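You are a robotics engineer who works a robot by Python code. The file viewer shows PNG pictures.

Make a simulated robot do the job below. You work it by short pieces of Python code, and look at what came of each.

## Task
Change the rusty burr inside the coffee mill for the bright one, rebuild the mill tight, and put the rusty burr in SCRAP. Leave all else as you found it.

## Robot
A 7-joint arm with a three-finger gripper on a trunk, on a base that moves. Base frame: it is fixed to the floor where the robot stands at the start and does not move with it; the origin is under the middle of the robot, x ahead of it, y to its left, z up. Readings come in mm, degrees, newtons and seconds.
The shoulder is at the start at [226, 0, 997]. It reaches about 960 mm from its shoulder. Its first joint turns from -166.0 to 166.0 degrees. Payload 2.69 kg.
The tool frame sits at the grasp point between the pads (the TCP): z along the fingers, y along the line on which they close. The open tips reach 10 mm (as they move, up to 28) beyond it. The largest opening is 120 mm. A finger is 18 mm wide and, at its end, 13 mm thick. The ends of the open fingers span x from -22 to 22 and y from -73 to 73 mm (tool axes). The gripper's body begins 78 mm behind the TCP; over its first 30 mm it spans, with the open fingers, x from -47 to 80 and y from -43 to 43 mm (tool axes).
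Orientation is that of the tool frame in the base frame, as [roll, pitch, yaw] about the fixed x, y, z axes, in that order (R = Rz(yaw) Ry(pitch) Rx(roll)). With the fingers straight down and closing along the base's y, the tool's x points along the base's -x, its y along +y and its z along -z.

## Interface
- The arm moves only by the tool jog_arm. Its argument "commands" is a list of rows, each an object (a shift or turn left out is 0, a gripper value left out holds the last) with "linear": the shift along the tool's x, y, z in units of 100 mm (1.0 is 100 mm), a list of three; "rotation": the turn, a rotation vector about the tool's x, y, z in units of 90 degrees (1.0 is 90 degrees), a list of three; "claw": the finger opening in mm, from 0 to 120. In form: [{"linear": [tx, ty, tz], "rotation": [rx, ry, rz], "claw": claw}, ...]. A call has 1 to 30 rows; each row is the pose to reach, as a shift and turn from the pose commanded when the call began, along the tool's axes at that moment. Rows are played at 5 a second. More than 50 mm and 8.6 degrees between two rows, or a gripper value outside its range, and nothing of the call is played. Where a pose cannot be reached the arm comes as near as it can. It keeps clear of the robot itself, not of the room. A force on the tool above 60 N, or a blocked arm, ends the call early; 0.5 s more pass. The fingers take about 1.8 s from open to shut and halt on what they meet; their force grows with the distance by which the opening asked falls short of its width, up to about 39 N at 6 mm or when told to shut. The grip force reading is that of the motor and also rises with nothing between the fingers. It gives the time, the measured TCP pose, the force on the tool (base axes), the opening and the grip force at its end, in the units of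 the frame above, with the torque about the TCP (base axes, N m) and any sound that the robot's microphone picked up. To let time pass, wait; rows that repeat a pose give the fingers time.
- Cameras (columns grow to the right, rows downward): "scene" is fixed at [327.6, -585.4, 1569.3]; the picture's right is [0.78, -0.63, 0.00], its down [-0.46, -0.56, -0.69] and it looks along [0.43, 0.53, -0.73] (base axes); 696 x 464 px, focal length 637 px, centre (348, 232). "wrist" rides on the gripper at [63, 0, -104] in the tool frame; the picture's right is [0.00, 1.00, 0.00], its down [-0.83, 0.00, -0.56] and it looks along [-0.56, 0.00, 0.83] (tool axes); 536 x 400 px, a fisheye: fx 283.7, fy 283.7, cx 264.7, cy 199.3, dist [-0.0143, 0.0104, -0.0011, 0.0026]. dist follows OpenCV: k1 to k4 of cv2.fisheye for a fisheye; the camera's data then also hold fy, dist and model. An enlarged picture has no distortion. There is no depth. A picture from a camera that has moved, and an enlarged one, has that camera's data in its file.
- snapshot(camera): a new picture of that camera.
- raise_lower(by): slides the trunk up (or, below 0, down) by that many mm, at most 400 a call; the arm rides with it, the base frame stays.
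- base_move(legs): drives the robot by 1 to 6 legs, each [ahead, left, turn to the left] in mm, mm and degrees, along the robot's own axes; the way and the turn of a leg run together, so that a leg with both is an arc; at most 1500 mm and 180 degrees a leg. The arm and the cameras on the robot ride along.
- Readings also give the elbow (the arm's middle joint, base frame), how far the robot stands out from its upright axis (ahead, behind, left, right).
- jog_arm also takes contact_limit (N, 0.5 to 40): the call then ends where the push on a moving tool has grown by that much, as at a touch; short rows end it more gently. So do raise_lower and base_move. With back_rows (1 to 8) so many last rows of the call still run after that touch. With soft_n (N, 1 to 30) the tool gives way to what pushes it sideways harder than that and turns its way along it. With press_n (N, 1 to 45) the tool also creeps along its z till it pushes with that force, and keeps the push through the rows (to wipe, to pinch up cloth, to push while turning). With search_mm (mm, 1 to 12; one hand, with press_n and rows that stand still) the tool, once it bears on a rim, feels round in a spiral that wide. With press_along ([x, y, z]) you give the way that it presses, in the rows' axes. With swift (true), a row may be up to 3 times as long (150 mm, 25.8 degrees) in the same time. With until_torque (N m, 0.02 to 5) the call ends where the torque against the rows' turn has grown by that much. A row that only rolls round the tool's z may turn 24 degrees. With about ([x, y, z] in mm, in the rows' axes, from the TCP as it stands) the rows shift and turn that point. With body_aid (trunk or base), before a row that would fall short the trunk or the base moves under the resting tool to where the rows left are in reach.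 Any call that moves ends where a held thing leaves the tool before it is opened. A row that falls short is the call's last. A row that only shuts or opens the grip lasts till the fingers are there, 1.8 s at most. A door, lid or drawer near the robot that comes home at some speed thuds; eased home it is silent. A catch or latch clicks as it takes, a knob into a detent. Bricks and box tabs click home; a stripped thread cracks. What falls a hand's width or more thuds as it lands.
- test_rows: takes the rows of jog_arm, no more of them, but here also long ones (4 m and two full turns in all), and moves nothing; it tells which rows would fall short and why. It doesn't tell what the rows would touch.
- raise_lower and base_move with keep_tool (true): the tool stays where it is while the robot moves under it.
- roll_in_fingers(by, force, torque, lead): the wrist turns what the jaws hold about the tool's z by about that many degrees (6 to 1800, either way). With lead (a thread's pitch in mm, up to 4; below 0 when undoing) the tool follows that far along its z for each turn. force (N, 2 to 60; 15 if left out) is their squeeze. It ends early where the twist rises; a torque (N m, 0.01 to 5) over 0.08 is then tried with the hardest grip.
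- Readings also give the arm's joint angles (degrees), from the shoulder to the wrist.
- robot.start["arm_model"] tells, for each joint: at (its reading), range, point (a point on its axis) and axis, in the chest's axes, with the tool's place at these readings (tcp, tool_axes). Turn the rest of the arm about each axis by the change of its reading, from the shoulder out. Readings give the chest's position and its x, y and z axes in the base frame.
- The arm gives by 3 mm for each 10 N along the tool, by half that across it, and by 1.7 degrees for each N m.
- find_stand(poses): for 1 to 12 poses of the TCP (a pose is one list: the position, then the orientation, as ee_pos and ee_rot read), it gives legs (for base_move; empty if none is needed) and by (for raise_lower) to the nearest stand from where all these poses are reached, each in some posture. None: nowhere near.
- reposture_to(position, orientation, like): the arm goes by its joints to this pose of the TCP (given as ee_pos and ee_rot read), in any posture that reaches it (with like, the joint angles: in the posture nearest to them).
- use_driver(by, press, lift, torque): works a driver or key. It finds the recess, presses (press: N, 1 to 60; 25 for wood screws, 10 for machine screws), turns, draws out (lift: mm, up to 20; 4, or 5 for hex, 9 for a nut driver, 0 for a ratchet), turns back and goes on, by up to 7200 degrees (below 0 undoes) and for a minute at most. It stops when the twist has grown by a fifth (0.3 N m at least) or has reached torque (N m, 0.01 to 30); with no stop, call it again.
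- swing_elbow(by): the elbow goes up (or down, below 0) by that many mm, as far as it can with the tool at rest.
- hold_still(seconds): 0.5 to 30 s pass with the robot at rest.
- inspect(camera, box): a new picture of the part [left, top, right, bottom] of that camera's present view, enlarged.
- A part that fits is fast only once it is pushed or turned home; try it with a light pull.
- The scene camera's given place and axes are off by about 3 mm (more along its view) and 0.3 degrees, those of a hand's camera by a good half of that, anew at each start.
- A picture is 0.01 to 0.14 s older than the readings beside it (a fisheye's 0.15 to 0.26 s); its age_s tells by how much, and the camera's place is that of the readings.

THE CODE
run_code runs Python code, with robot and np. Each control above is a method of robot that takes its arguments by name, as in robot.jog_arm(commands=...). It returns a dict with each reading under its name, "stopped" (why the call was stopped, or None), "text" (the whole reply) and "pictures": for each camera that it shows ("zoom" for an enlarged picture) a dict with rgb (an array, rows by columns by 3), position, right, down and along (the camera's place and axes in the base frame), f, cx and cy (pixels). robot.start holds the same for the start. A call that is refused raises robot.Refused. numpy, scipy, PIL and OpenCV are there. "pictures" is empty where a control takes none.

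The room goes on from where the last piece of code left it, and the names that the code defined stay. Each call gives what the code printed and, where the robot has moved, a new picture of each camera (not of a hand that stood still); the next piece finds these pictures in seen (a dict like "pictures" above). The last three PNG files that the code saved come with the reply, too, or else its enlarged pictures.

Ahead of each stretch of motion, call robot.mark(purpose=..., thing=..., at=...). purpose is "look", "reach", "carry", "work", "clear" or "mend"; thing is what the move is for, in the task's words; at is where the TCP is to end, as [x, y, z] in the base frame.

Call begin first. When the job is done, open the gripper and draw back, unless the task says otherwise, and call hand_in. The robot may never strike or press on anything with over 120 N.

Request:
begin()

```text
The code runs in /workdir/runs/start0.
time: 0.0
ee_pos: [404.6, -288.7, 1056.4]
ee_rot: [179.9, 0.0, 180.0]
wrist_force: [0.5, -0.1, 0.0]
ft_torque: [0.02, -0.02, 0.02]
width: 120.0
grip_force: 0.1
joint angles: [-7.8, 113.3, 55.2, 114.3, 52.5, 108.3, 59.8]
elbow: [549.1, 18.5, 1158.3]
trunk travel left (down, up): [-574.0, 39.0]
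robot x, y, heading: [-4.2, -1.6, 0.3]
stands out: [626.0, 306.0, 306.0, 370.0]
chest position: [124.6, -1.2, 997.5]
chest axes: [[1.0, 0.0, 0.0], [0.0, 1.0, 0.0], [0.0, 0.0, 1.0]]
at 0 s; pictures: scene, wrist
```

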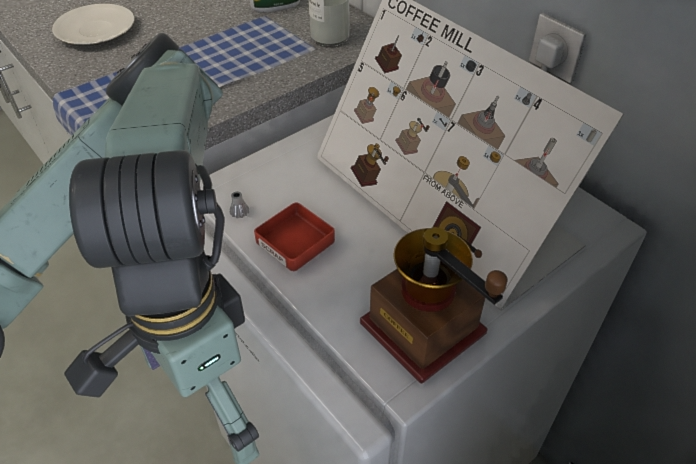

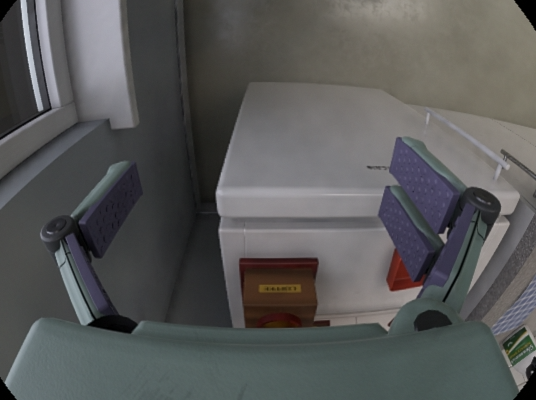

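```python
from PIL import Image
print(robot.start.keys())
print(robot.start['arm_model'])
def zoom(cam, box, name=None):
    r = robot.inspect(camera=cam, box=box)
    p = r['pictures']['zoom']
    if name: Image.fromarray(p['rgb']).save(name)
    return p
z1=zoom('scene',[340,0,500,130],'z1.png')
z2=zoom('scene',[440,70,620,210],'z2.png')
z3=zoom('scene',[335,80,515,260],'z3.png')
print({k:(v if k!='rgb' else v.shape) for k,v in z1.items()})
```

```text
dict_keys(['stopped', 'text', 'time', 'ee_pos', 'ee_rot', 'wrist_force', 'ft_torque', 'width', 'grip_force', 'joint angles', 'elbow', 'trunk travel left (down, up)', 'robot x, y, heading', 'stands out', 'chest position', 'chest axes', 'pictures', 'arm_model'])
{'at': [-7.78, 113.34, 55.15, 114.33, 52.54, 108.32, 59.8], 'range': [[-164.0, 164.0], [-66.0, 124.0], [-147.0, 147.0], [2.0, 147.0], [-164.0, 164.0], [-115.0, 115.0], [-172.0, 172.0]], 'point': [[100.0, 0.0, 100.0], [100.0, 0.0, 0.0], [198.2, 13.4, 42.8], [423.5, 15.0, 161.2], [396.0, -87.8, 217.8], [279.0, -288.5, 294.8], [279.0, -288.5, 224.8]], 'axis': [[0.0, 0.0, -1.0], [0.1354, -0.9908, 0.0], [0.9097, 0.1243, 0.3963], [0.3996, -0.5221, -0.7535], [-0.478, -0.8201, 0.3147], [0.8639, -0.5036, -0.0002], [-0.0003, -0.0002, -1.0]], 'slides': [False, False, False, False, False, False, False], 'tcp': [278.9, -288.6, 59.4], 'tool_axes': [[-1.0, 0.0007, 0.0003], [0.0007, 1.0, -0.0002], [-0.0003, -0.0002, -1.0]]}
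{'position': array([ 327.6, -585.4, 1569.3]), 'right': array([ 0.7766, -0.63  ,  0.    ]), 'down': array([-0.4577, -0.5642, -0.6872]), 'along': array([ 0.4329,  0.5337, -0.7265]), 'f': 2275.1, 'cx': 91.0, 'cy': 828.1, 'age_s': 0.105, 'rgb': (464, 696, 3)}
at 0 s; pictures: z1.png, z2.png, z3.png
```

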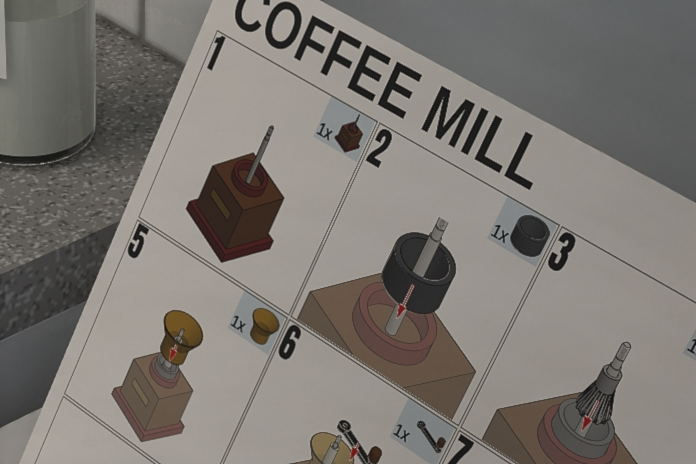

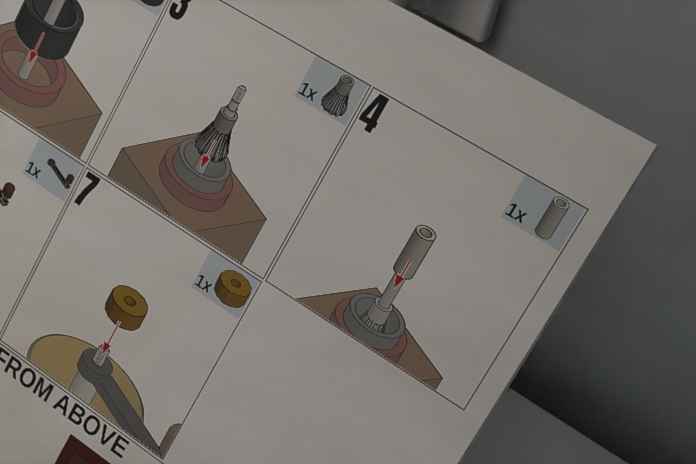

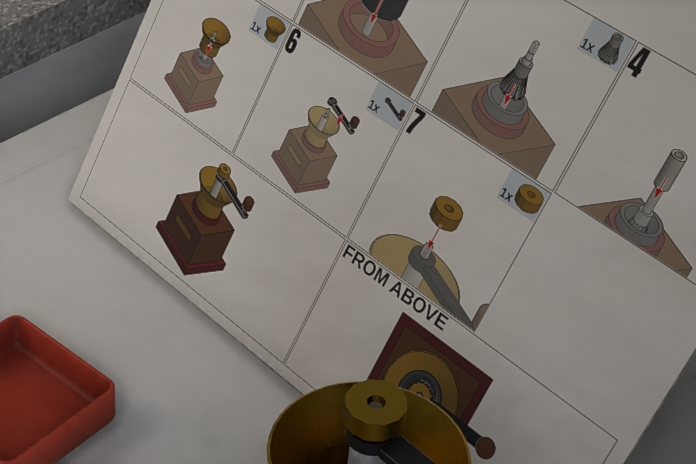

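```python
z1=zoom('scene',[350,210,530,390],'z1.png')
z2=zoom('scene',[390,220,510,310],'z2.png')
z3=zoom('scene',[210,170,350,280],'z3.png')
```

```text
at 0 s; pictures: z1.png, z2.png, z3.png
```

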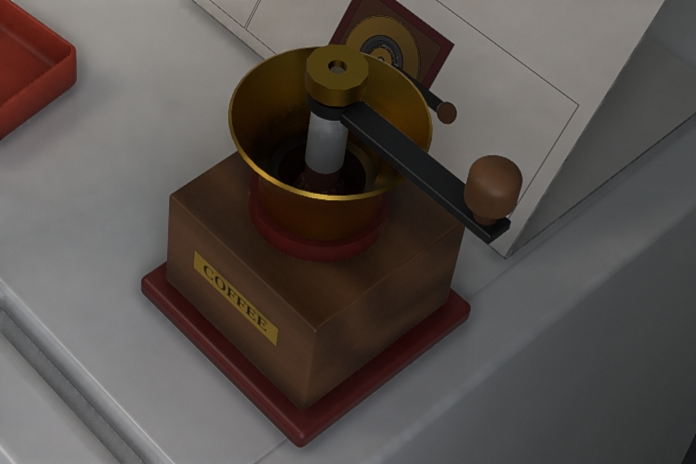

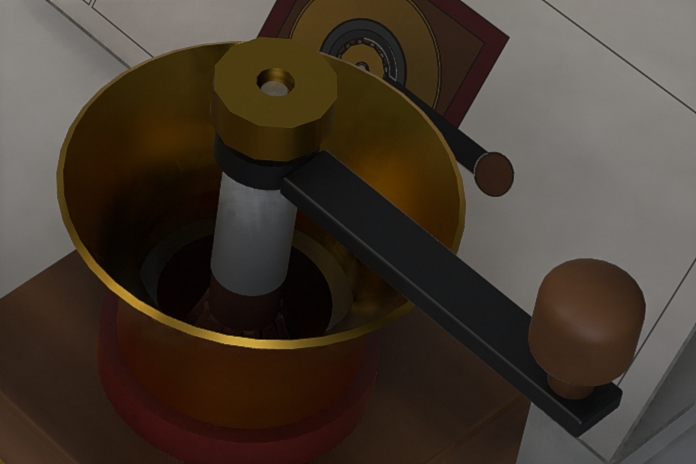

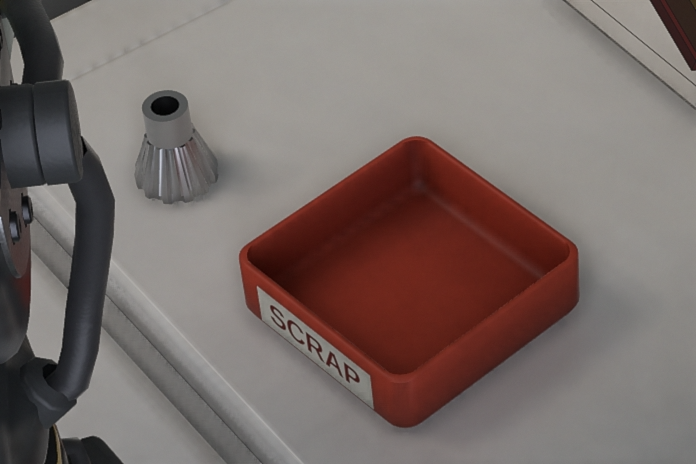

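```python
a=zoom('scene',[400,50,480,115],'z1.png')
a=zoom('scene',[455,85,540,150],'z2.png')
a=zoom('scene',[390,110,490,210],'z3.png')
```

```text
at 0 s; pictures: z1.png, z2.png, z3.png
```

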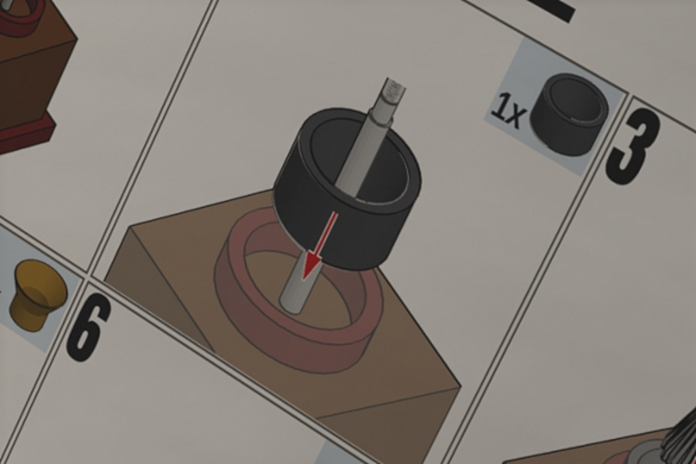

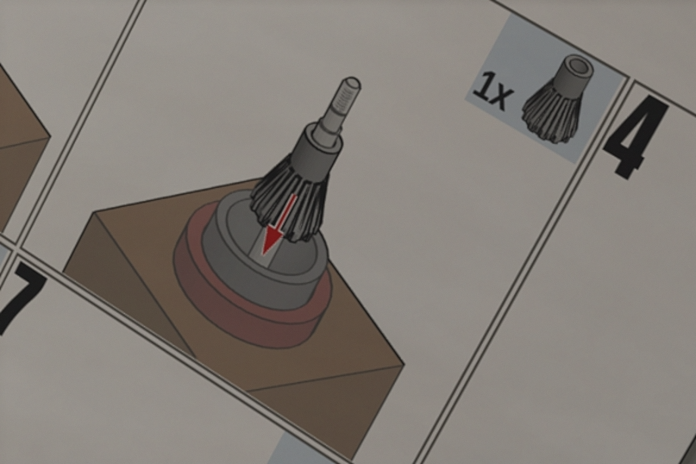

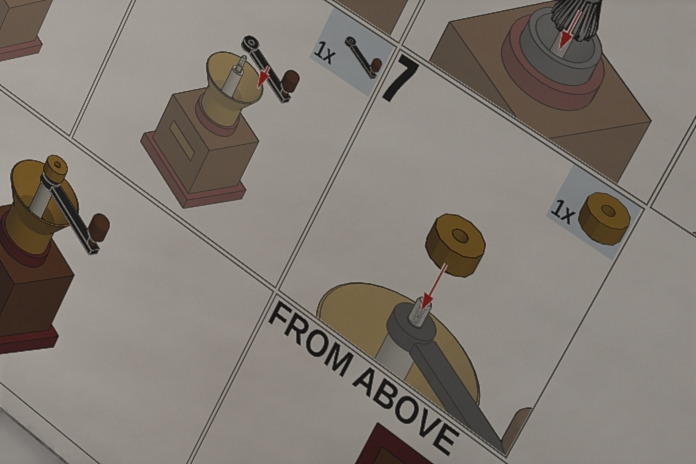

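```python
S0=robot.start['pictures']['scene']; W0=robot.start['pictures']['wrist']
print({k:(v if k!='rgb' else v.shape) for k,v in S0.items()})
print({k:(v if k!='rgb' else v.shape) for k,v in W0.items()})
wz1=zoom('wrist',[215,235,345,335],'z1.png')
wz2=zoom('wrist',[340,215,470,315],'z2.png')
print({k:(v if k!='rgb' else v.shape) for k,v in wz1.items()})
a=zoom('scene',[345,75,425,135],'z3.png')
```

```text
{'position': array([ 327.6, -585.4, 1569.3]), 'right': array([ 0.7766, -0.63  ,  0.    ]), 'down': array([-0.4577, -0.5642, -0.6872]), 'along': array([ 0.4329,  0.5337, -0.7265]), 'f': 637.4, 'cx': 348.0, 'cy': 232.0, 'age_s': 0.105, 'rgb': (464, 696, 3)}
{'position': array([ 341.7, -288.3, 1160.5]), 'right': array([-5.1e-03,  1.0e+00,  3.0e-04]), 'down': array([0.8314, 0.004 , 0.5556]), 'along': array([ 0.5556,  0.0029, -0.8314]), 'f': 283.7, 'cx': 264.7, 'cy': 199.3, 'fy': 283.7, 'dist': array([-0.0143,  0.0104, -0.0011,  0.0026]), 'model': 'fisheye', 'age_s': 0.219, 'rgb': (400, 536, 3)}
{'position': array([ 341.7, -288.3, 1160.5]), 'right': array([-5.1e-03,  1.0e+00,  3.0e-04]), 'down': array([0.8314, 0.004 , 0.5556]), 'along': array([ 0.5556,  0.0029, -0.8314]), 'f': 1050.0, 'cx': 202.3, 'cy': -80.3, 'age_s': 0.219, 'rgb': (536, 536, 3)}
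at 0 s; pictures: z1.png, z2.png, z3.png
```

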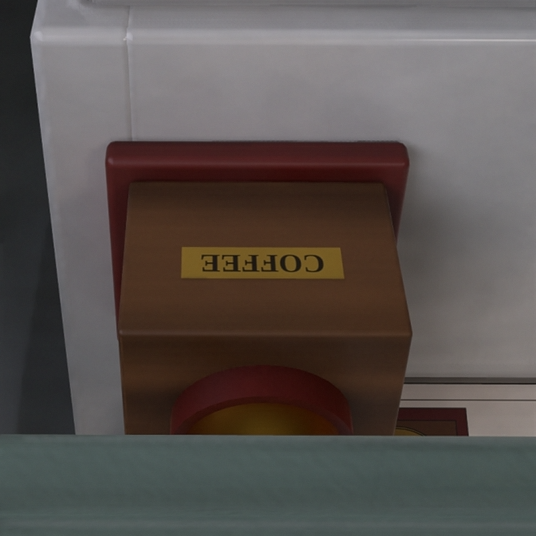

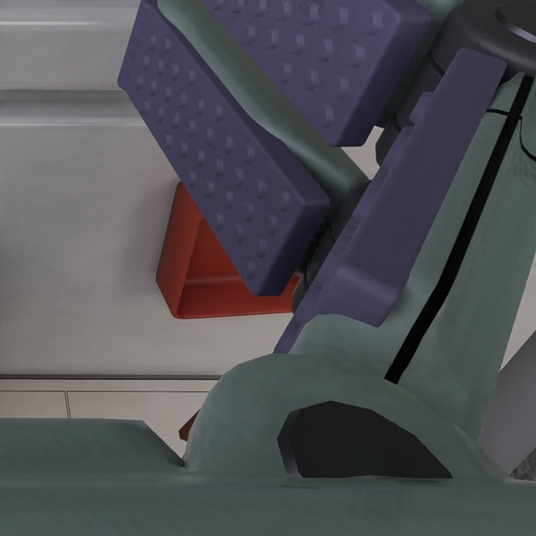

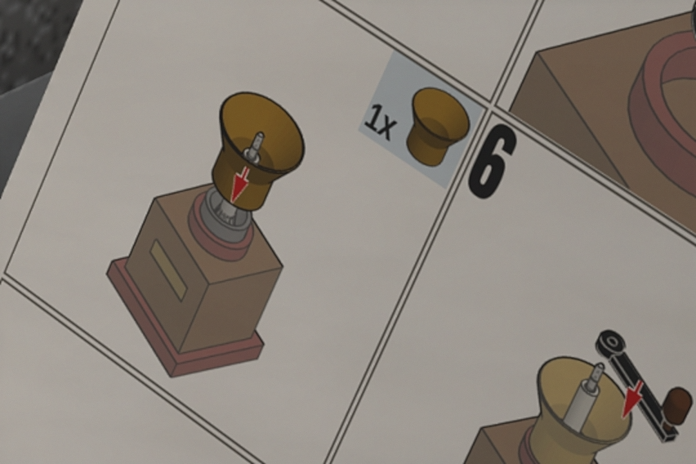

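```python
import cv2
from scipy.spatial.transform import Rotation as Rot
def ray(p,u,v):
    if p.get('model')=='fisheye':
        K=np.array([[p['f'],0,p['cx']],[0,p['fy'],p['cy']],[0,0,1.]])
        x,y=cv2.fisheye.undistortPoints(np.array([[[u,v]]],float),K,np.array(p['dist']))[0,0]
    else:
        x=(u-p['cx'])/p['f']; y=(v-p['cy'])/p['f']
    d=x*np.array(p['right'])+y*np.array(p['down'])+np.array(p['along'])
    return np.array(p['position'],float), d/np.linalg.norm(d)
def proj(p,X):
    X=np.atleast_2d(np.array(X,float))-p['position']
    c=np.stack([X@p['right'],X@p['down'],X@p['along']],1)
    if p.get('model')=='fisheye':
        K=np.array([[p['f'],0,p['cx']],[0,p['fy'],p['cy']],[0,0,1.]])
        return cv2.fisheye.projectPoints(c[None],np.zeros(3),np.zeros(3),K,np.array(p['dist']))[0][0]
    return np.stack([p['cx']+p['f']*c[:,0]/c[:,2],p['cy']+p['f']*c[:,1]/c[:,2]],1)
def tri(*obs):
    A=np.zeros((3,3));b=np.zeros(3);rs=[]
    for p,u,v in obs:
        o,d=ray(p,u,v);M=np.eye(3)-np.outer(d,d);A+=M;b+=M@o;rs.append((o,M))
    X=np.linalg.solve(A,b)
    return X.round(1),[round(float(np.linalg.norm(M@(X-o))),1) for o,M in rs]
def onz(p,u,v,z):
    o,d=ray(p,u,v);return (o+d*(z-o[2])/d[2]).round(1)
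zm=zoom('scene',[350,210,530,390]); zt=zoom('scene',[390,220,510,310]); zb=zoom('scene',[210,170,350,280])
print('body top corner -y',tri((zm,316,331),(wz1,118,334)))
print('body top corner +y',tri((zm,170,196),(wz1,412,335)))
print('base top corner -y',tri((zm,301,437),(wz1,108,158)))
print('base top corner +y',tri((zm,142,281),(wz1,408,160)))
print('body bottom -y',tri((zm,304,409),(wz1,129,182)))
print('body bottom +y',tri((zm,167,281),(wz1,385,183)))
print('base bottom -y',tri((zm,301,447),(wz1,108,142)))
```

```text
body top corner -y (array([ 668. , -315.1,  935.9]), [1.5, 1.5])
body top corner +y (array([ 668.2, -212.2,  935.2]), [0.9, 0.9])
base top corner -y (array([ 658.8, -323.5,  862.2]), [2.0, 2.0])
base top corner +y (array([ 659.7, -202.4,  860.8]), [1.0, 1.0])
body bottom -y (array([ 668.7, -314.9,  866.2]), [2.3, 2.3])
body bottom +y (array([ 668.5, -211.9,  864.5]), [0.3, 0.3])
base bottom -y (array([ 659.2, -324.1,  853.1]), [2.1, 2.1])
at 0 s; pictures: 014_zoom.png, 015_zoom.png, 016_zoom.png
```

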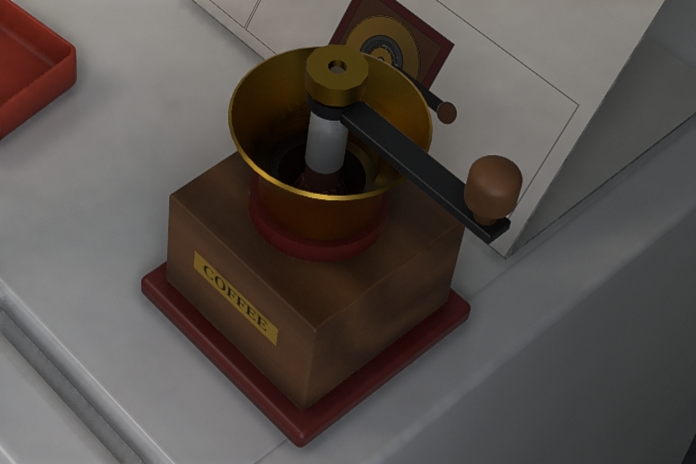

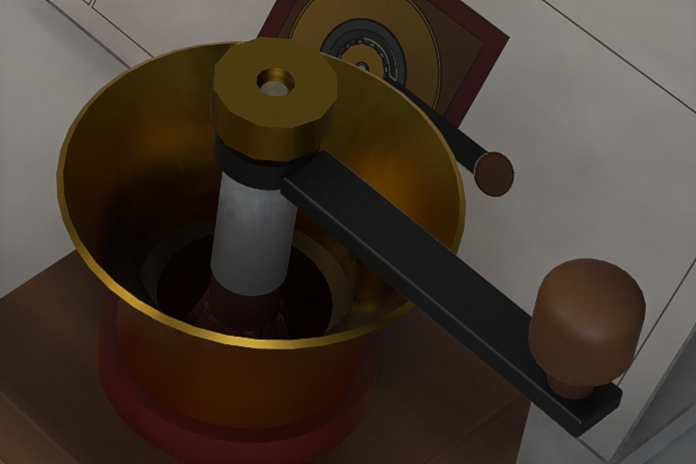

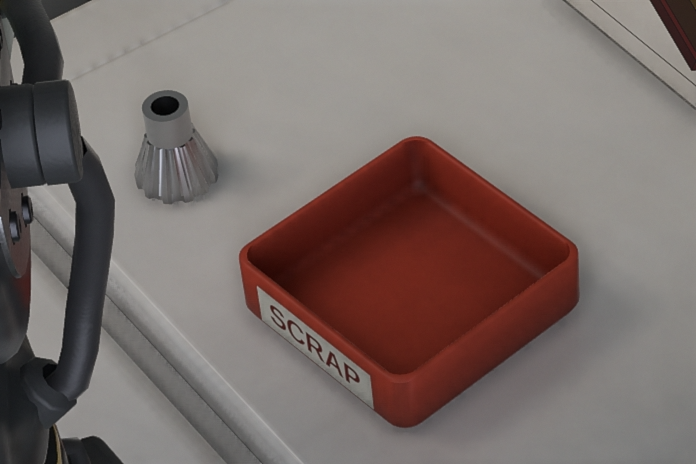

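```python
print('body top', onz(zm,316,331,935.5),onz(zm,170,196,935.5),onz(zm,465,232,935.5))
print('base', onz(zm,301,437,862),onz(zm,142,281,862),onz(zm,471,307,862))
def onaxis(p,u,v,xy):
    o,d=ray(p,u,v); t=((np.array(xy)-o[:2])@d[:2])/(d[:2]@d[:2]); return (o+t*d).round(1), t
ax=(719,-263)
for n,(u,v) in dict(nuttop=(275,81),rim=(261,195),sleevebot=(250,268),sleevetop=(258,185),hub=(265,150),nutbot=(271,118)).items():
    print(n,onaxis(zt,u,v,ax))
print('f',zt['f'])
print('burr', onz(zb,177,171,851), zb['f'])
b=onz(zb,177,171,851); print(onaxis(zb,165,104,b[:2]))
for uv in [(404,428),(578,305),(244,305)]: print('tray bottom',onz(zb,*uv,851))
for uv in [(404,382),(579,252),(239,252),(415,136)]: print('tray top',onz(zb,*uv,881))
for n,uv in dict(cardL=(319,157),cardR=(501,308),corner=(646,234),fr=(405,425),fr2=(386,403),fl=(214,215),l1=(212,172),l2=(330,117),door=(388,432),cardback=(585,246)).items():
    print(n,onz(S0,*uv,851))
# top-down rectification
def topdown(p,z,x0,x1,y0,y1,s=1.5):
    xs=np.arange(x1,x0,-1/s); ys=np.arange(y1,y0,-1/s)
    X,Y=np.meshgrid(xs,ys,indexing='ij')
    uv=proj(p,np.stack([X.ravel(),Y.ravel(),np.full(X.size,z)],1)).reshape(*X.shape,2).astype(np.float32)
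    im=cv2.remap(p['rgb'],uv[...,0],uv[...,1],cv2.INTER_CUBIC)
    for x in range(int(np.ceil(x0/50)*50),int(x1),50):
        r=int((x1-x)*s); cv2.line(im,(0,r),(im.shape[1],r),(0,255,255),1); cv2.putText(im,str(x),(0,r),0,.4,(255,255,0))
    for y in range(int(np.ceil(y0/50)*50),int(y1),50):
        c=int((y1-y)*s); cv2.line(im,(c,0),(c,im.shape[0]),(0,255,255),1); cv2.putText(im,str(y),(c,12),0,.4,(255,255,0))
    return im
Image.fromarray(topdown(S0,851,520,1150,-420,320,1.3)).save('td.png')
```

```text
body top [ 669.3 -313.5  935.5] [ 668.5 -211.3  935.5] [ 764.6 -317.8  935.5]
base [ 660.6 -321.7  862. ] [ 659.7 -201.9  862. ] [ 781.5 -321.9  862. ]
nuttop (array([ 718.6, -262.5, 1037.6]), np.float64(734.7074895053516))
rim (array([ 719. , -263. ,  999.4]), np.float64(762.841737639363))
sleevebot (array([ 719. , -263. ,  973.2]), np.float64(782.5868814889964))
sleevetop (array([ 718.4, -262.2, 1002.7]), np.float64(760.4102741537738))
hub (array([ 718.6, -262.6, 1014.8]), np.float64(751.4316021341775))
nutbot (array([ 718.8, -262.8, 1025.6]), np.float64(743.4936005226953))
f 3286.2
burr [650.4  88.6 851. ] 2688.7
(array([650.3,  88.7, 885.9]), np.float64(1012.6956708914139))
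tray bottom [643.2 -69.  851. ]
tray bottom [726.  -61.6 851. ]
tray bottom [632.   14.6 851. ]
tray top [641.8 -74.2 881. ]
tray top [725.3 -63.7 881. ]
tray top [632.  12. 881.]
tray top [714.9  20.7 881. ]
cardL [829.8 114.1 851. ]
cardR [ 829.4 -305.3  851. ]
corner [1110.9 -351.4  851. ]
fr [ 607.2 -349.8  851. ]
fr2 [ 608.7 -313.5  851. ]
fl [613.5 105.5 851. ]
l1 [664.4 197.4 851. ]
l2 [916.  193.4 851. ]
door [ 585.3 -343.6  851. ]
cardback [1016.9 -307.4  851. ]
at 0 s; pictures: td.png
```

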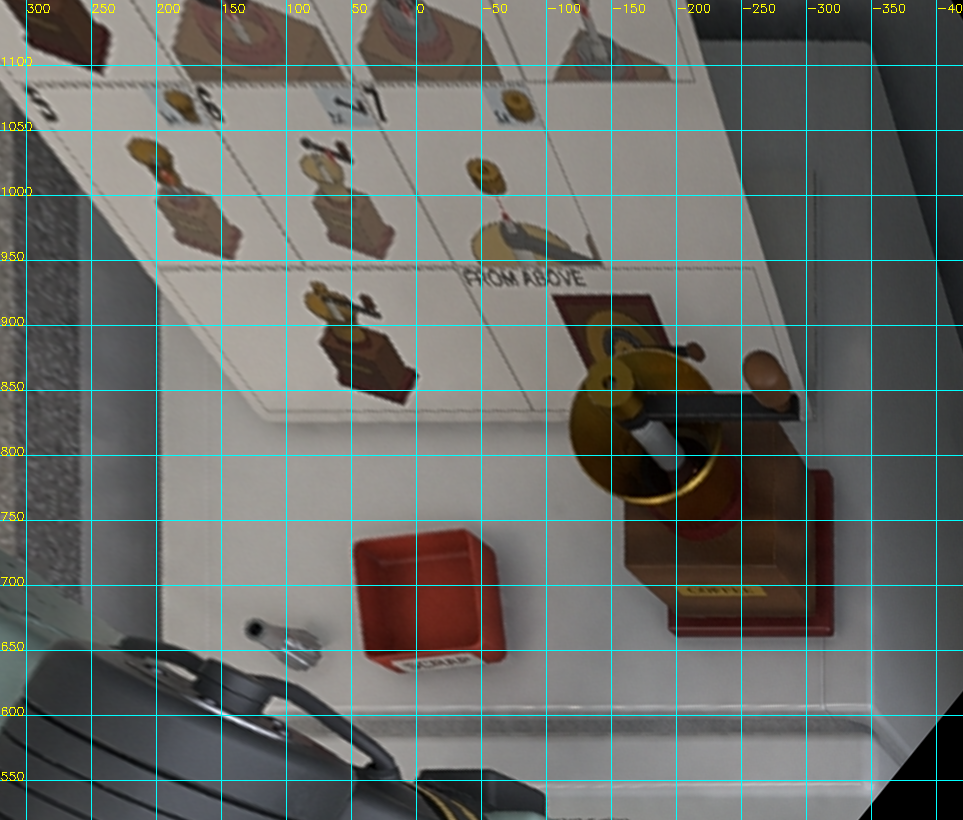

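```python
ST=dict(robot.start)
LOG=[]
def Rm(rpy): return Rot.from_euler('xyz',rpy,degrees=True)
def down(yaw=0): return Rot.from_euler('z',yaw,degrees=True)*Rm([180,0,180])
def upd(r,show=True):
    global ST
    if 'ee_pos' in r: ST=r; LOG.append({k:v for k,v in r.items() if k!='pictures'})
    if show:
        print('t',r.get('time'),'pos',r.get('ee_pos'),'rot',r.get('ee_rot'),'F',r.get('wrist_force'),'T',r.get('ft_torque'),'w',r.get('width'),'g',r.get('grip_force'),'stop',r.get('stopped'))
        known=('time','ee_pos','ee_rot','wrist_force','ft_torque','width','grip_force','joint angles','elbow','trunk travel','robot x','stands out','chest','at ')
        for l in r['text'].splitlines():
            if not l.startswith(known): print('   >',l)
    return r
def P(): return np.array(ST['ee_pos'],float)
def RR(): return Rm(ST['ee_rot'])
def row(p,R,claw=None,p0=None,R0=None):
    p0=P() if p0 is None else p0; R0=RR() if R0 is None else R0
    d={'linear':(R0.inv().apply(np.array(p,float)-p0)/100).tolist(),'rotation':((R0.inv()*R).as_rotvec(degrees=True)/90).tolist()}
    if claw is not None: d['claw']=float(claw)
    return d
def path_rows(pts,R=None,claw=None,step=35,blend=25,rspan=(0,1),cspan=(0,1),rstep=7.5,nmin=2):
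    """smooth path from the present pose through pts; corners are rounded by blend mm"""
    p0=P();R0=RR();R=R0 if R is None else R
    Q=[p0]+[np.array(q,float) for q in pts]
    dense=[Q[0]]
    for i in range(1,len(Q)-1):
        a,b,c=Q[i-1],Q[i],Q[i+1]
        bl=blend[i-1] if hasattr(blend,'__len__') else blend
        la,lc=np.linalg.norm(a-b),np.linalg.norm(c-b)
        s=b+(a-b)/max(la,1e-6)*min(bl,la*(1 if i==1 else .5)); e=b+(c-b)/max(lc,1e-6)*min(bl,lc*(1 if i==len(Q)-2 else .5))
        for t in np.linspace(0,1,15): dense.append((1-t)**2*s+2*t*(1-t)*b+t*t*e)
    dense.append(Q[-1]); dense=np.array(dense)
    s=np.r_[0,np.cumsum(np.linalg.norm(np.diff(dense,axis=0),axis=1))]; L=max(s[-1],1e-6)
    rv=(R0.inv()*R).as_rotvec(degrees=True); w0=ST['width']
    for n in range(nmin,31):
        t=np.arange(1,n+1)/n; a=min(.5,2.5/n)
        u=np.where(t<a,t*t/(2*a),np.where(t>1-a,1-a-(1-t)**2/(2*a),t-a/2))/(1-a)
        ur=np.clip((u-rspan[0])/(rspan[1]-rspan[0]),0,1)
        if np.diff(np.r_[0,u]).max()*L<=step and np.diff(np.r_[0,ur]).max()*np.linalg.norm(rv)<=rstep: break
    rows=[]
    for ui,uri in zip(u,ur):
        p=np.array([np.interp(ui*L,s,dense[:,k]) for k in range(3)])
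        c=None
        if claw is not None and ui>=cspan[0]: c=claw
        rows.append(row(p,R0*Rot.from_rotvec(rv*uri,degrees=True),c))
    return rows
def go(pts,R=None,claw=None,step=35,blend=25,rspan=(0,1),cspan=(0,1),nmin=2,**kw):
    if np.ndim(pts)==1: pts=[pts]
    return upd(robot.jog_arm(commands=path_rows(pts,R,claw,step,blend,rspan,cspan,nmin=nmin),**kw))
def claw(w,n=1,**kw): return upd(robot.jog_arm(commands=[{'claw':float(w)}]*n,**kw))
for yaw in (0,90,-90):
    T=[(719,-263,1130),(719,-263,985),(719,-263,1130),(680,-135,1130),(680,-135,875),(780,-100,875),(650,89,900),(760,100,875)]
    print(yaw,robot.test_rows(commands=[row(t,down(yaw)) for t in T])['text'])
o,d=ray(S0,622,114); print('card top',o+d*(-305-o[1])/d[1])
print('crank end',onz(zt,601,412,1022),'hub',onz(zt,305,163,1022)); print(onaxis(zt,592,295,onz(zt,570,385,1022)[:2]))
```

```text
0 every row is in reach
90 every row is in reach
-90 would fall short: row 1, 2, 3, 4, 5, 6, 7, 8 (row 1: joint 6, 7 at its end (1 is at the shoulder); short by 78.0 mm and 21.0 degrees; another posture of the arm reaches the last pose; with body_aid the robot looks for a place from which the rows are in reach)
card top [ 977.56750941 -305.         1111.84099434]
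crank end [ 716.5 -363.5 1022. ] hub [ 717.7 -275.2 1022. ]
(array([ 716.6, -354.2, 1051.5]), np.float64(687.6563087220976))
at 0 s; pictures: scene, wrist
```

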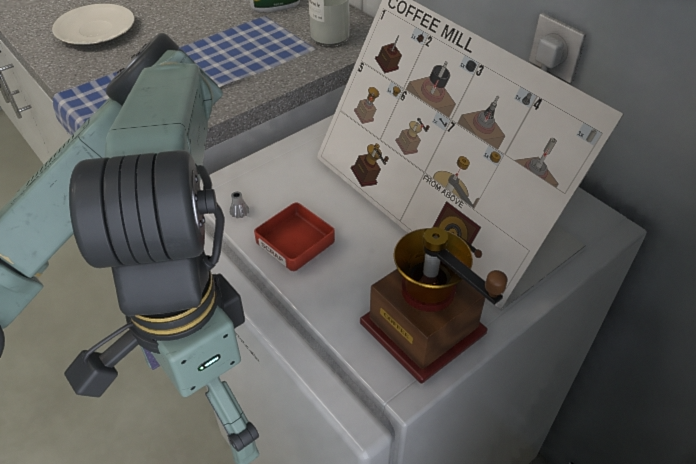

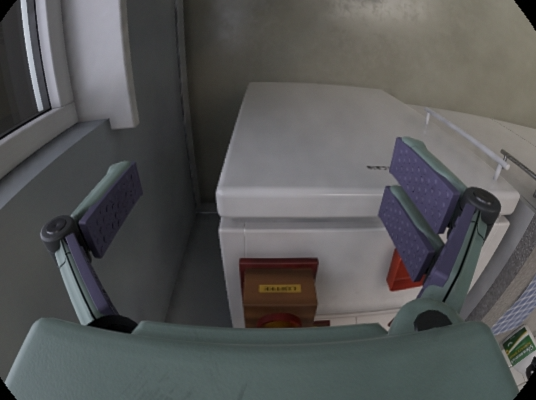

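```python
robot.mark(purpose='reach',thing='nut of the coffee mill',at=[660,-265,1095])
r=go([(660,-265,1095)],down(0),claw=42,step=42)
W1=r['pictures']['wrist'];S1=r['pictures']['scene']
print(r['joint angles'],r['elbow'])
print(proj(W1,[(719,-263,1038),(668,-315,935),(668,-212,935)]))
```

```text
t 2.3 pos [660.1, -263.4, 1093.7] rot [179.9, -0.2, 179.8] F [-0.3, 0.2, -0.7] T [0.03, 0.03, 0.03] w 42.4 g 0.0 stop None
   > joints allow a turn about the tool's z of: [60.0, -280.0]
Traceback (most recent call last):
  File "code8", line 3, in <module>
    W1=r['pictures']['wrist'];S1=r['pictures']['scene']
       ~~~~~~~~~~~~~^^^^^^^^^
KeyError: 'wrist'
at 2 s; pictures: scene, wrist
```

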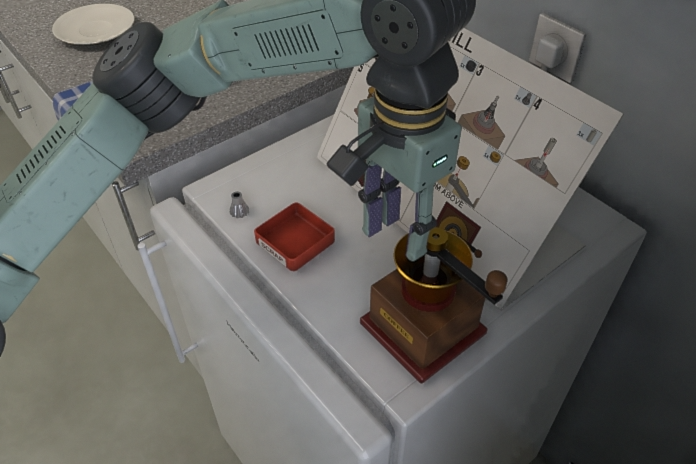

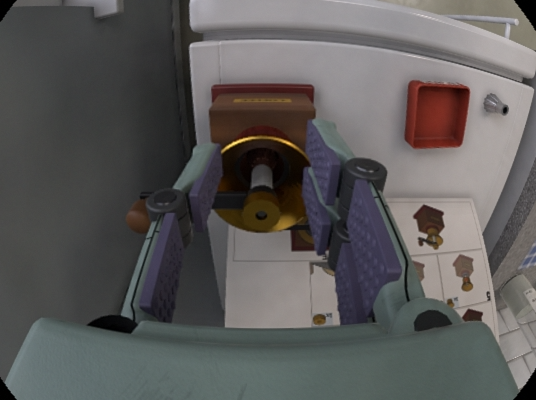

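```python
W1=seen['wrist'];S1=seen['scene'];ST1=ST
print(ST['joint angles'],ST['elbow'],ST['chest position'])
w1a=zoom('wrist',[185,75,345,235],'z1.png')
w1b=zoom('wrist',[225,160,300,235],'z2.png')
s1a=zoom('scene',[345,180,465,270],'z3.png')
```

```text
[-12.3, 115.3, 67.9, 77.1, 67.6, 115.4, 105.3] [545.4, 40.6, 1165.1] [124.7, -1.2, 998.0]
at 2 s; pictures: z1.png, z2.png, z3.png
```

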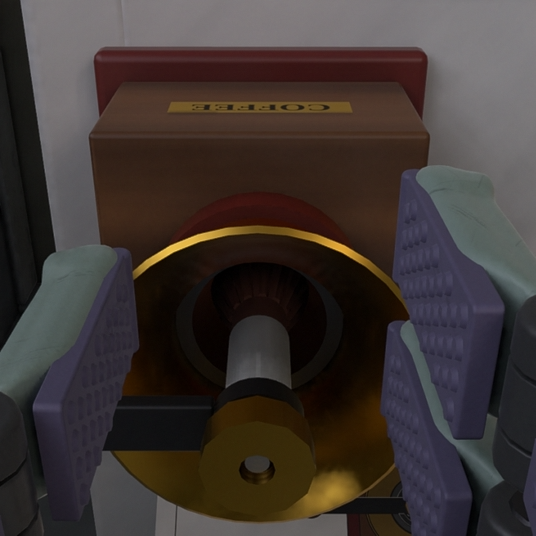

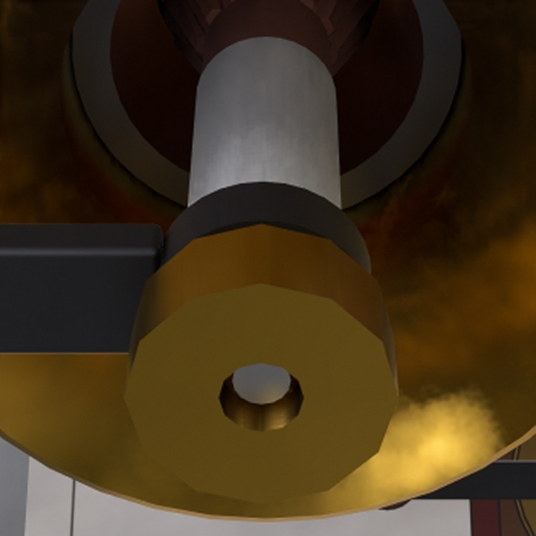

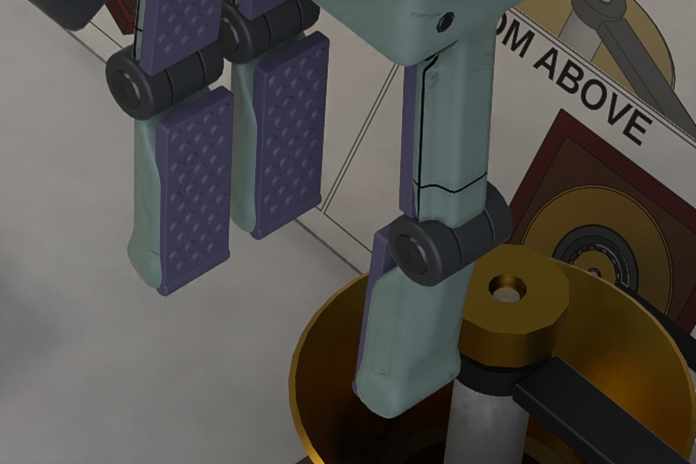

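```python
w1c=zoom('wrist',[400,60,520,160],'z1.png')
w1d=zoom('wrist',[180,130,240,240],'z2.png')
w1e=zoom('wrist',[290,110,370,260],'z3.png')
```

```text
at 2 s; pictures: z1.png, z2.png, z3.png
```

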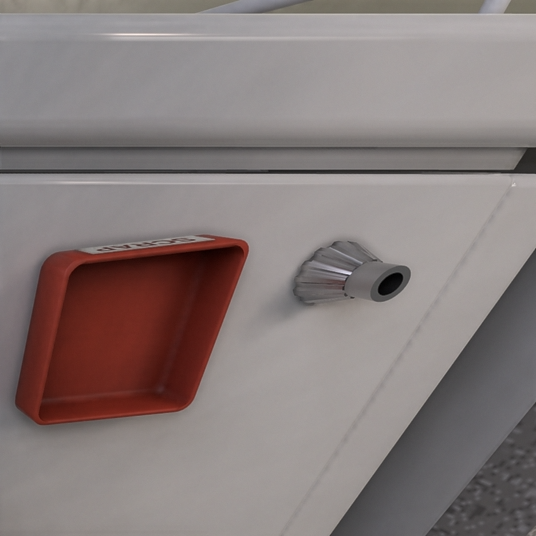

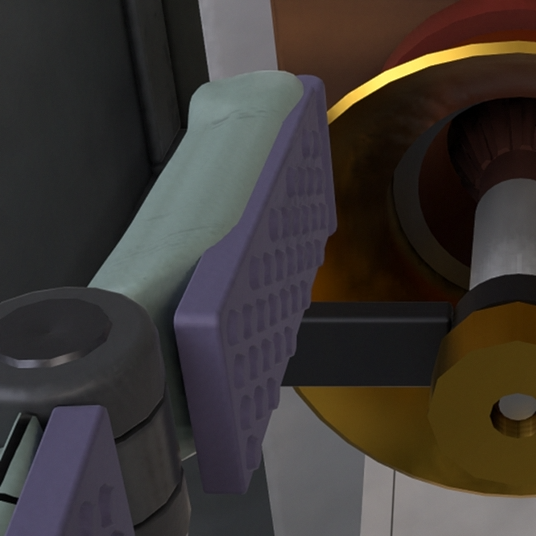

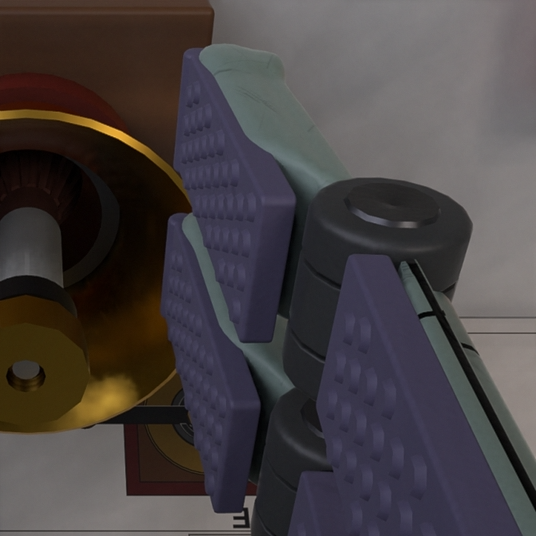

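```python
print('body top -y',tri((wz1,118,334),(w1a,90,135)),tri((zm,316,331),(w1a,90,135)))
print('body top +y',tri((wz1,412,335),(w1a,429,136)),tri((zm,170,196),(w1a,429,136)))
print('body bot -y',tri((wz1,129,182),(w1a,121,82)))
print('body bot +y',tri((wz1,385,183),(w1a,401,83)))
print('base bot -y',tri((wz1,110,142),(w1a,101,47)))
print('base bot +y',tri((wz1,403,142),(w1a,421,47)))
print('label',tri((wz1,181.5,247),(w1a,172,101.5)),tri((wz1,340.5,247),(w1a,350,101.5)),tri((wz1,181,278),(w1a,168,113)),tri((wz1,343.5,278.5),(w1a,353,113)))
print('nut top',tri((zt,275,81),(w1b,261,397)), 'f',w1b['f'])
print('burr top',tri((zb,165,104),(w1c,390.5,283.5)))
def totool(X,st=None):
    st=ST if st is None else st
    return Rm(st['ee_rot']).inv().apply(np.array(X)-np.array(st['ee_pos'])).round(1)
for n,a,b in [('A tip near',(166,296),(184,49)),('A tip far',(230,258),(174,166)),('B tip near',(258,239),(169,214)),('B tip far',(321,203),(161,313)),('A top near',(170,129),(281,203)),('A top far',(234,93),(243,340)),('B top near',(266,72),(249,408)),('B top far',(329,37),(216,511))]:
    X,e=tri((s1a,*a),(w1e,*b)); print(n,totool(X),e)
# wrist only, pad plane y=+-21.2
def onplane_tool(p,u,v,axis,val,st=None):
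    st=ST if st is None else st
    o,d=ray(p,u,v);R=Rm(st['ee_rot']).inv();o=R.apply(o-np.array(st['ee_pos']));d=R.apply(d)
    return (o+d*(val-o[axis])/d[axis]).round(1)
for uv,x in [((184,49),22),((174,166),4),((169,214),-4),((161,313),-22),((281,203),22),((243,340),4),((249,408),-4),((216,511),-22)]:
    print(onplane_tool(w1e,*uv,0,x),onplane_tool(w1e,*uv,1,21.2))
for uv,x in [((323,78),9),((336,230),-9),((222,322),9),((248,491),-9)]:
    print(onplane_tool(w1d,*uv,0,x),onplane_tool(w1d,*uv,1,-21.2))
```

```text
body top -y (array([ 668.6, -316.2,  934.1]), [0.2, 0.2]) (array([ 667.3, -315.1,  939.1]), [0.1, 0.1])
body top +y (array([ 668.8, -213.3,  934. ]), [0.6, 0.6]) (array([ 666.4, -214.7,  940.6]), [0.7, 0.7])
body bot -y (array([ 668.5, -316.4,  864.1]), [0.1, 0.1])
body bot +y (array([ 668.7, -212.5,  864. ]), [0.5, 0.5])
base bot -y (array([ 658.7, -324.7,  851.4]), [0.0, 0.0])
base bot +y (array([ 658.6, -204.2,  850.9]), [0.4, 0.4])
label (array([ 667.5, -294.6,  897.3]), [0.0, 0.0]) (array([ 667.5, -234.3,  897.1]), [0.4, 0.4]) (array([ 667.8, -294.6,  911.1]), [0.1, 0.1]) (array([ 667.7, -234.6,  911.2]), [0.2, 0.2])
nut top (array([ 714.8, -265.2, 1041.5]), [0.8, 0.8]) f 1999.5
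burr top (array([650.1,  88.1, 884.5]), [1.4, 1.4])
A tip near [25.7 19.4 17.4] [0.2, 0.2]
A tip far [ 8.9 19.3 17.3] [0.2, 0.2]
B tip near [ 1.7 19.1 16.2] [0.4, 0.4]
B tip far [-16.4  19.5  17.8] [0.5, 0.5]
A top near [ 25.3  21.9 -27.6] [0.6, 0.6]
A top far [ 10.5  20.2 -28.9] [1.1, 1.1]
B top near [ -0.9  23.1 -25.6] [1.2, 1.2]
B top far [-16.5  21.7 -26.1] [1.8, 1.8]
[22.  21.  28.6] [21.7 21.2 29.5]
[ 4.  21.2 28.6] [ 4.  21.2 28.7]
[-4.  21.1 28.3] [-4.5 21.2 29.1]
[-22.   21.1  27.4] [-22.3  21.2  27.8]
[ 22.   24.3 -19.8] [ 27.2  21.2 -30.3]
[  4.   23.2 -17.7] [  9.1  21.2 -25. ]
[ -4.   24.5 -19.8] [  5.1  21.2 -31. ]
[-22.   23.  -18.2] [-15.4  21.2 -24.8]
[  9.  -22.1  27.9] [ 11.1 -21.2  22.8]
[ -9.  -22.   27.3] [ -6.3 -21.2  22.4]
[  9.  -23.5 -19.5] [ 14.4 -21.2 -27.8]
[ -9.  -23.9 -18. ] [ -0.8 -21.2 -27.6]
at 2 s; pictures: none, as the robot has not moved
```

```python
from scipy.optimize import least_squares
def fromtool(x,st): return Rm(st['ee_rot']).apply(x)+np.array(st['ee_pos'])
CAL=[(zm,316,331,(668.6,-316.2,934.1),.5),(zm,170,196,(668.8,-213.3,934),.5),(zm,304,409,(668.5,-316.4,864.1),.5),(zm,167,281,(668.7,-212.5,864),.5),
 (s1a,166,296,fromtool([22,21.2,28],ST1),1),(s1a,230,258,fromtool([4,21.2,28],ST1),1),(s1a,258,239,fromtool([-4,21.2,28],ST1),1),(s1a,321,203,fromtool([-22,21.2,28],ST1),1)]
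lab=zoom('scene',[360,280,440,370],'z1.png')
def corr(p,x):
    q=dict(p);R=Rot.from_rotvec(x[3:],degrees=True);q['position']=np.array(p['position'])+x[:3]
    for k in('right','down','along'): q[k]=R.apply(p[k])
    return q
def fitcal():
    def res(x):
        r=[]
        for p,u,v,X,w in CAL:
            o,d=ray(corr(p,x),u,v);e=np.array(X)-o;r+=list((e-d*(e@d))*w/.5)
        return r+list(x[:3]/3)+list(x[3:]/.3)
    s=least_squares(res,np.zeros(6));print(s.x.round(2),np.round(s.fun,1));return s.x
XC=fitcal()
C=lambda p: corr(p,XC)
print('nut',tri((C(zt),275,81),(w1b,261,397)),onaxis(w1b,261,397,(719.5,-264.6)))
print('burr top',tri((C(zb),165,104),(w1c,390.5,283.5)))
print('base',onz(C(zm),301,437,862),onz(C(zm),471,307,862))
print(proj(C(lab),[(667.5,-294.6,897.3),(667.5,-234.3,897.1),(667.8,-294.6,911.1),(667.7,-234.6,911.2)]))
```

```text
[-0.26 -2.91 -5.53  0.21  0.04 -0.21] [ 0.6  0.4  0.5  0.7  1.   0.9 -0.6 -0.7 -0.6  0.6  1.9  1.3 -0.8 -0.2
 -0.6 -0.  -0.2 -0.2 -0.2 -0.8 -0.7  0.3 -0.4  0.  -0.1 -1.  -1.8  0.7
  0.1 -0.7]
nut (array([ 719. , -265.3, 1034. ]), [0.4, 0.4]) (array([ 719.5, -265.3, 1034. ]), np.float64(204.2996113414056))
burr top (array([648.6,  79.9, 889.9]), [0.0, 0.0])
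base [ 658.6 -325.   862. ] [ 778.7 -325.7  862. ]
[[411.12090635 328.82848196]
 [245.18202964 171.33578865]
 [416.14098946 295.39852792]
 [248.5201006  137.55352601]]
at 2 s; pictures: z1.png
```

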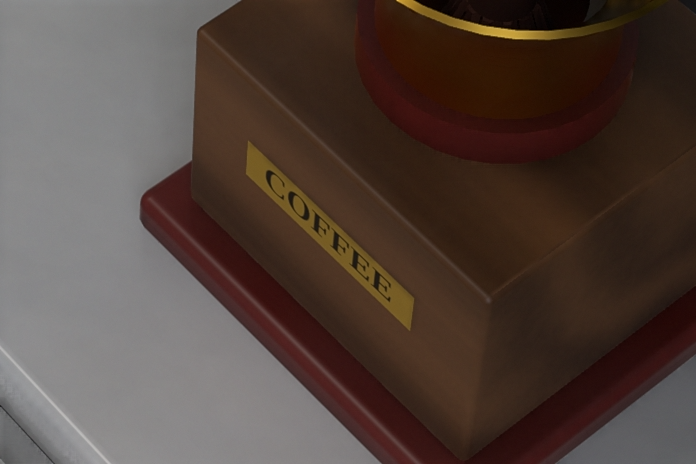

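```python
AX=np.array([719.2,-265.0])
def onx(p,u,v,x):
    o,d=ray(p,u,v);return (o+d*(x-o[0])/d[0]).round(1)
print('nut near top',onx(w1b,261,284,AX[0]-14),'bot',onx(w1b,262,224,AX[0]-14))
print('hub bottom',onx(w1b,265,182,AX[0]-11.3),'sleeve bottom',onx(w1b,265,37,AX[0]-9))
print('arm',tri((C(zt),287,177),(w1b,160,247)))
robot.mark(purpose='reach',thing='nut of the coffee mill',at=[719.2,-265,1053])
r=go([(719.2,-265,1092),(719.2,-265,1074)],down(0),step=25,blend=18)
print(r['joint angles'],r['elbow'])
ST2=ST
w2a=zoom('wrist',[185,40,345,200],'z1.png')
w2b=zoom('wrist',[225,100,305,180],'z2.png')
s2a=zoom('scene',[390,190,510,280],'z3.png')
print(proj(w2b,[(719,-265.3,1034)]))
```

```text
nut near top [ 705.2 -265.2 1034.7] bot [ 705.2 -265.2 1023.6]
hub bottom [ 707.9 -265.  1010.7] sleeve bottom [ 710.2 -265.2  971.3]
arm (array([ 714. , -276.4, 1014.6]), [0.2, 0.2])
t 4.0 pos [719.1, -266.5, 1073.9] rot [-179.8, 0.1, -179.8] F [-0.4, 0.3, -0.3] T [-0.01, -0.01, 0.01] w 42.4 g 0.0 stop None
   > joints allow a turn about the tool's z of: [50.0, -290.0]
[-8.4, 113.6, 72.5, 66.3, 73.6, 114.2, 114.6] [552.5, 14.3, 1153.1]
[[274.00281694 321.15280042]]
at 4 s; pictures: scene, wrist, z1.png, z2.png, z3.png
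```

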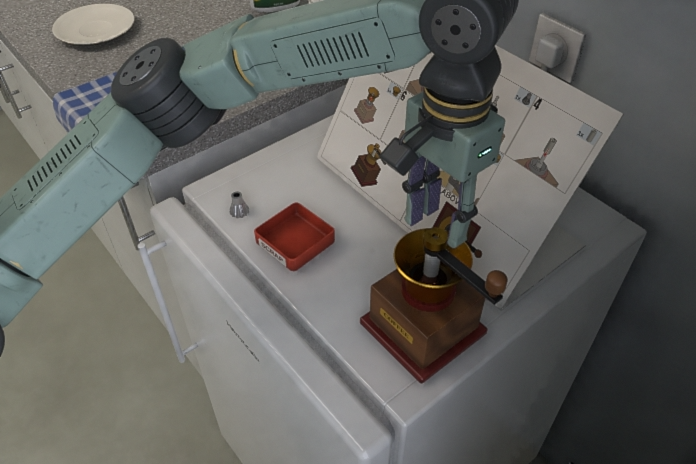

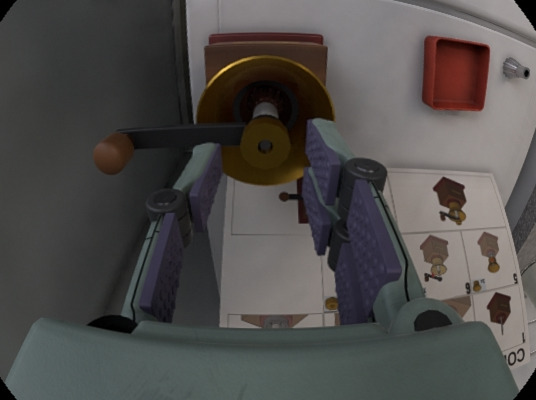

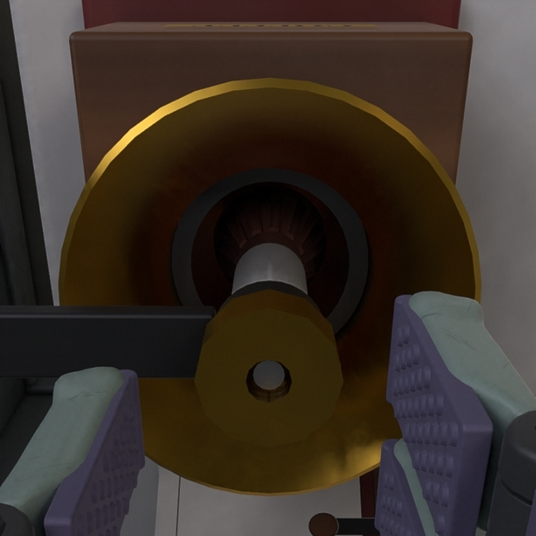

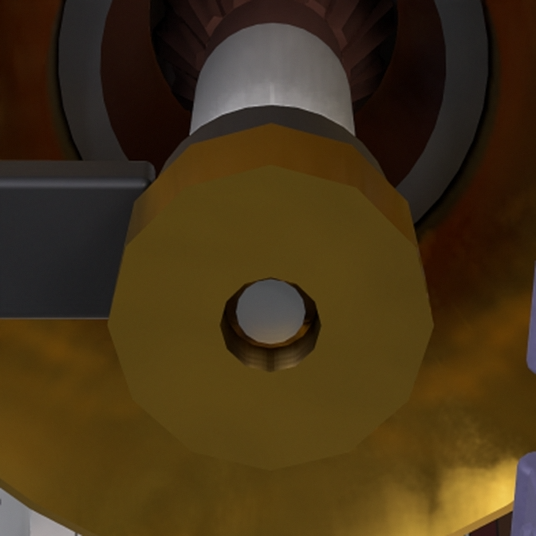

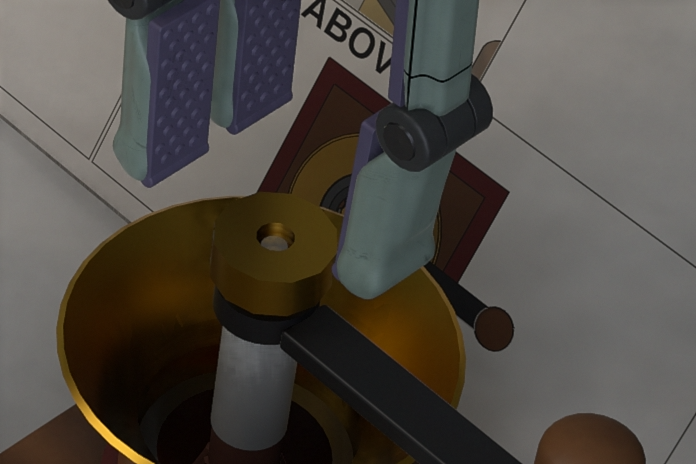

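```python
print('nut',tri((w2b,270.5,324.5),(w1b,261,397)))
print('near vertex',tri((w2b,271.5,165),(w1b,261,284)),'bot',tri((w2b,272,123.5),(w1b,262,224)))
print('left',tri((w2b,107,324),(w1b,124,396)),'right',tri((w2b,434,325),(w1b,398,398)),'far',tri((w2b,270,471),(w1b,260,502)))
print('hub bot',tri((w2b,272,105),(w1b,265,182)),'sleeve bot',tri((w2b,273,22.5),(w1b,265,37)))
print('rim near',tri((w2a,271,79),(w1a,260,226)),'rim far',tri((w2a,268,495),(w1a,257,522)))
print('body',tri((w2a,70,37),(w1a,90,135),(wz1,118,334)),tri((w2a,473,37),(w1a,429,136),(wz1,412,335)))
print('shaft tip',tri((w2b,270.5,312),(w1b,261,380)))
print('ring top near',tri((w2a,271,167),(w1a,260,260)), onaxis(w2a,270.5,265,AX))
print('arm',tri((w2b,100,183),(w1b,100,250)),tri((w2b,100,318),(w1b,100,352)),tri((w2b,100,160),(w1b,100,224)))
w2c=zoom('wrist',[85,80,285,200],'z1.png')
```

```text
nut (array([ 719.1, -265.4, 1034.6]), [0.2, 0.2])
near vertex (array([ 704.9, -265.4, 1035.1]), [0.2, 0.2]) bot (array([ 704.9, -265.4, 1024. ]), [0.2, 0.2])
left (array([ 719.4, -279.5, 1034. ]), [0.3, 0.3]) right (array([ 718.7, -251.5, 1035.3]), [0.1, 0.1]) far (array([ 733.9, -265.5, 1033.3]), [0.0, 0.0])
hub bot (array([ 706.7, -265.3, 1012.6]), [0.4, 0.4]) sleeve bot (array([ 709.3, -265.4,  973. ]), [0.2, 0.2])
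rim near (array([ 671.9, -265.2, 1000.2]), [0.6, 0.6]) rim far (array([ 766.1, -265.6,  998.1]), [0.2, 0.2])
body (array([ 668.4, -316.5,  934.3]), [0.8, 0.5, 0.2]) (array([ 667.9, -213.7,  934.8]), [0.7, 0.7, 0.8])
shaft tip (array([ 719.3, -265.5, 1031.4]), [0.2, 0.2])
ring top near (array([ 692.1, -265.1,  973.2]), [0.4, 0.4]) (array([ 719.2, -265.4,  956.8]), np.float64(230.44600244280628))
arm (array([ 713. , -282.1, 1016.4]), [0.6, 0.6]) (array([ 726.2, -282.7, 1016.7]), [0.6, 0.6]) (array([ 712.1, -282.4, 1012.6]), [0.5, 0.5])
at 4 s; pictures: z1.png
```

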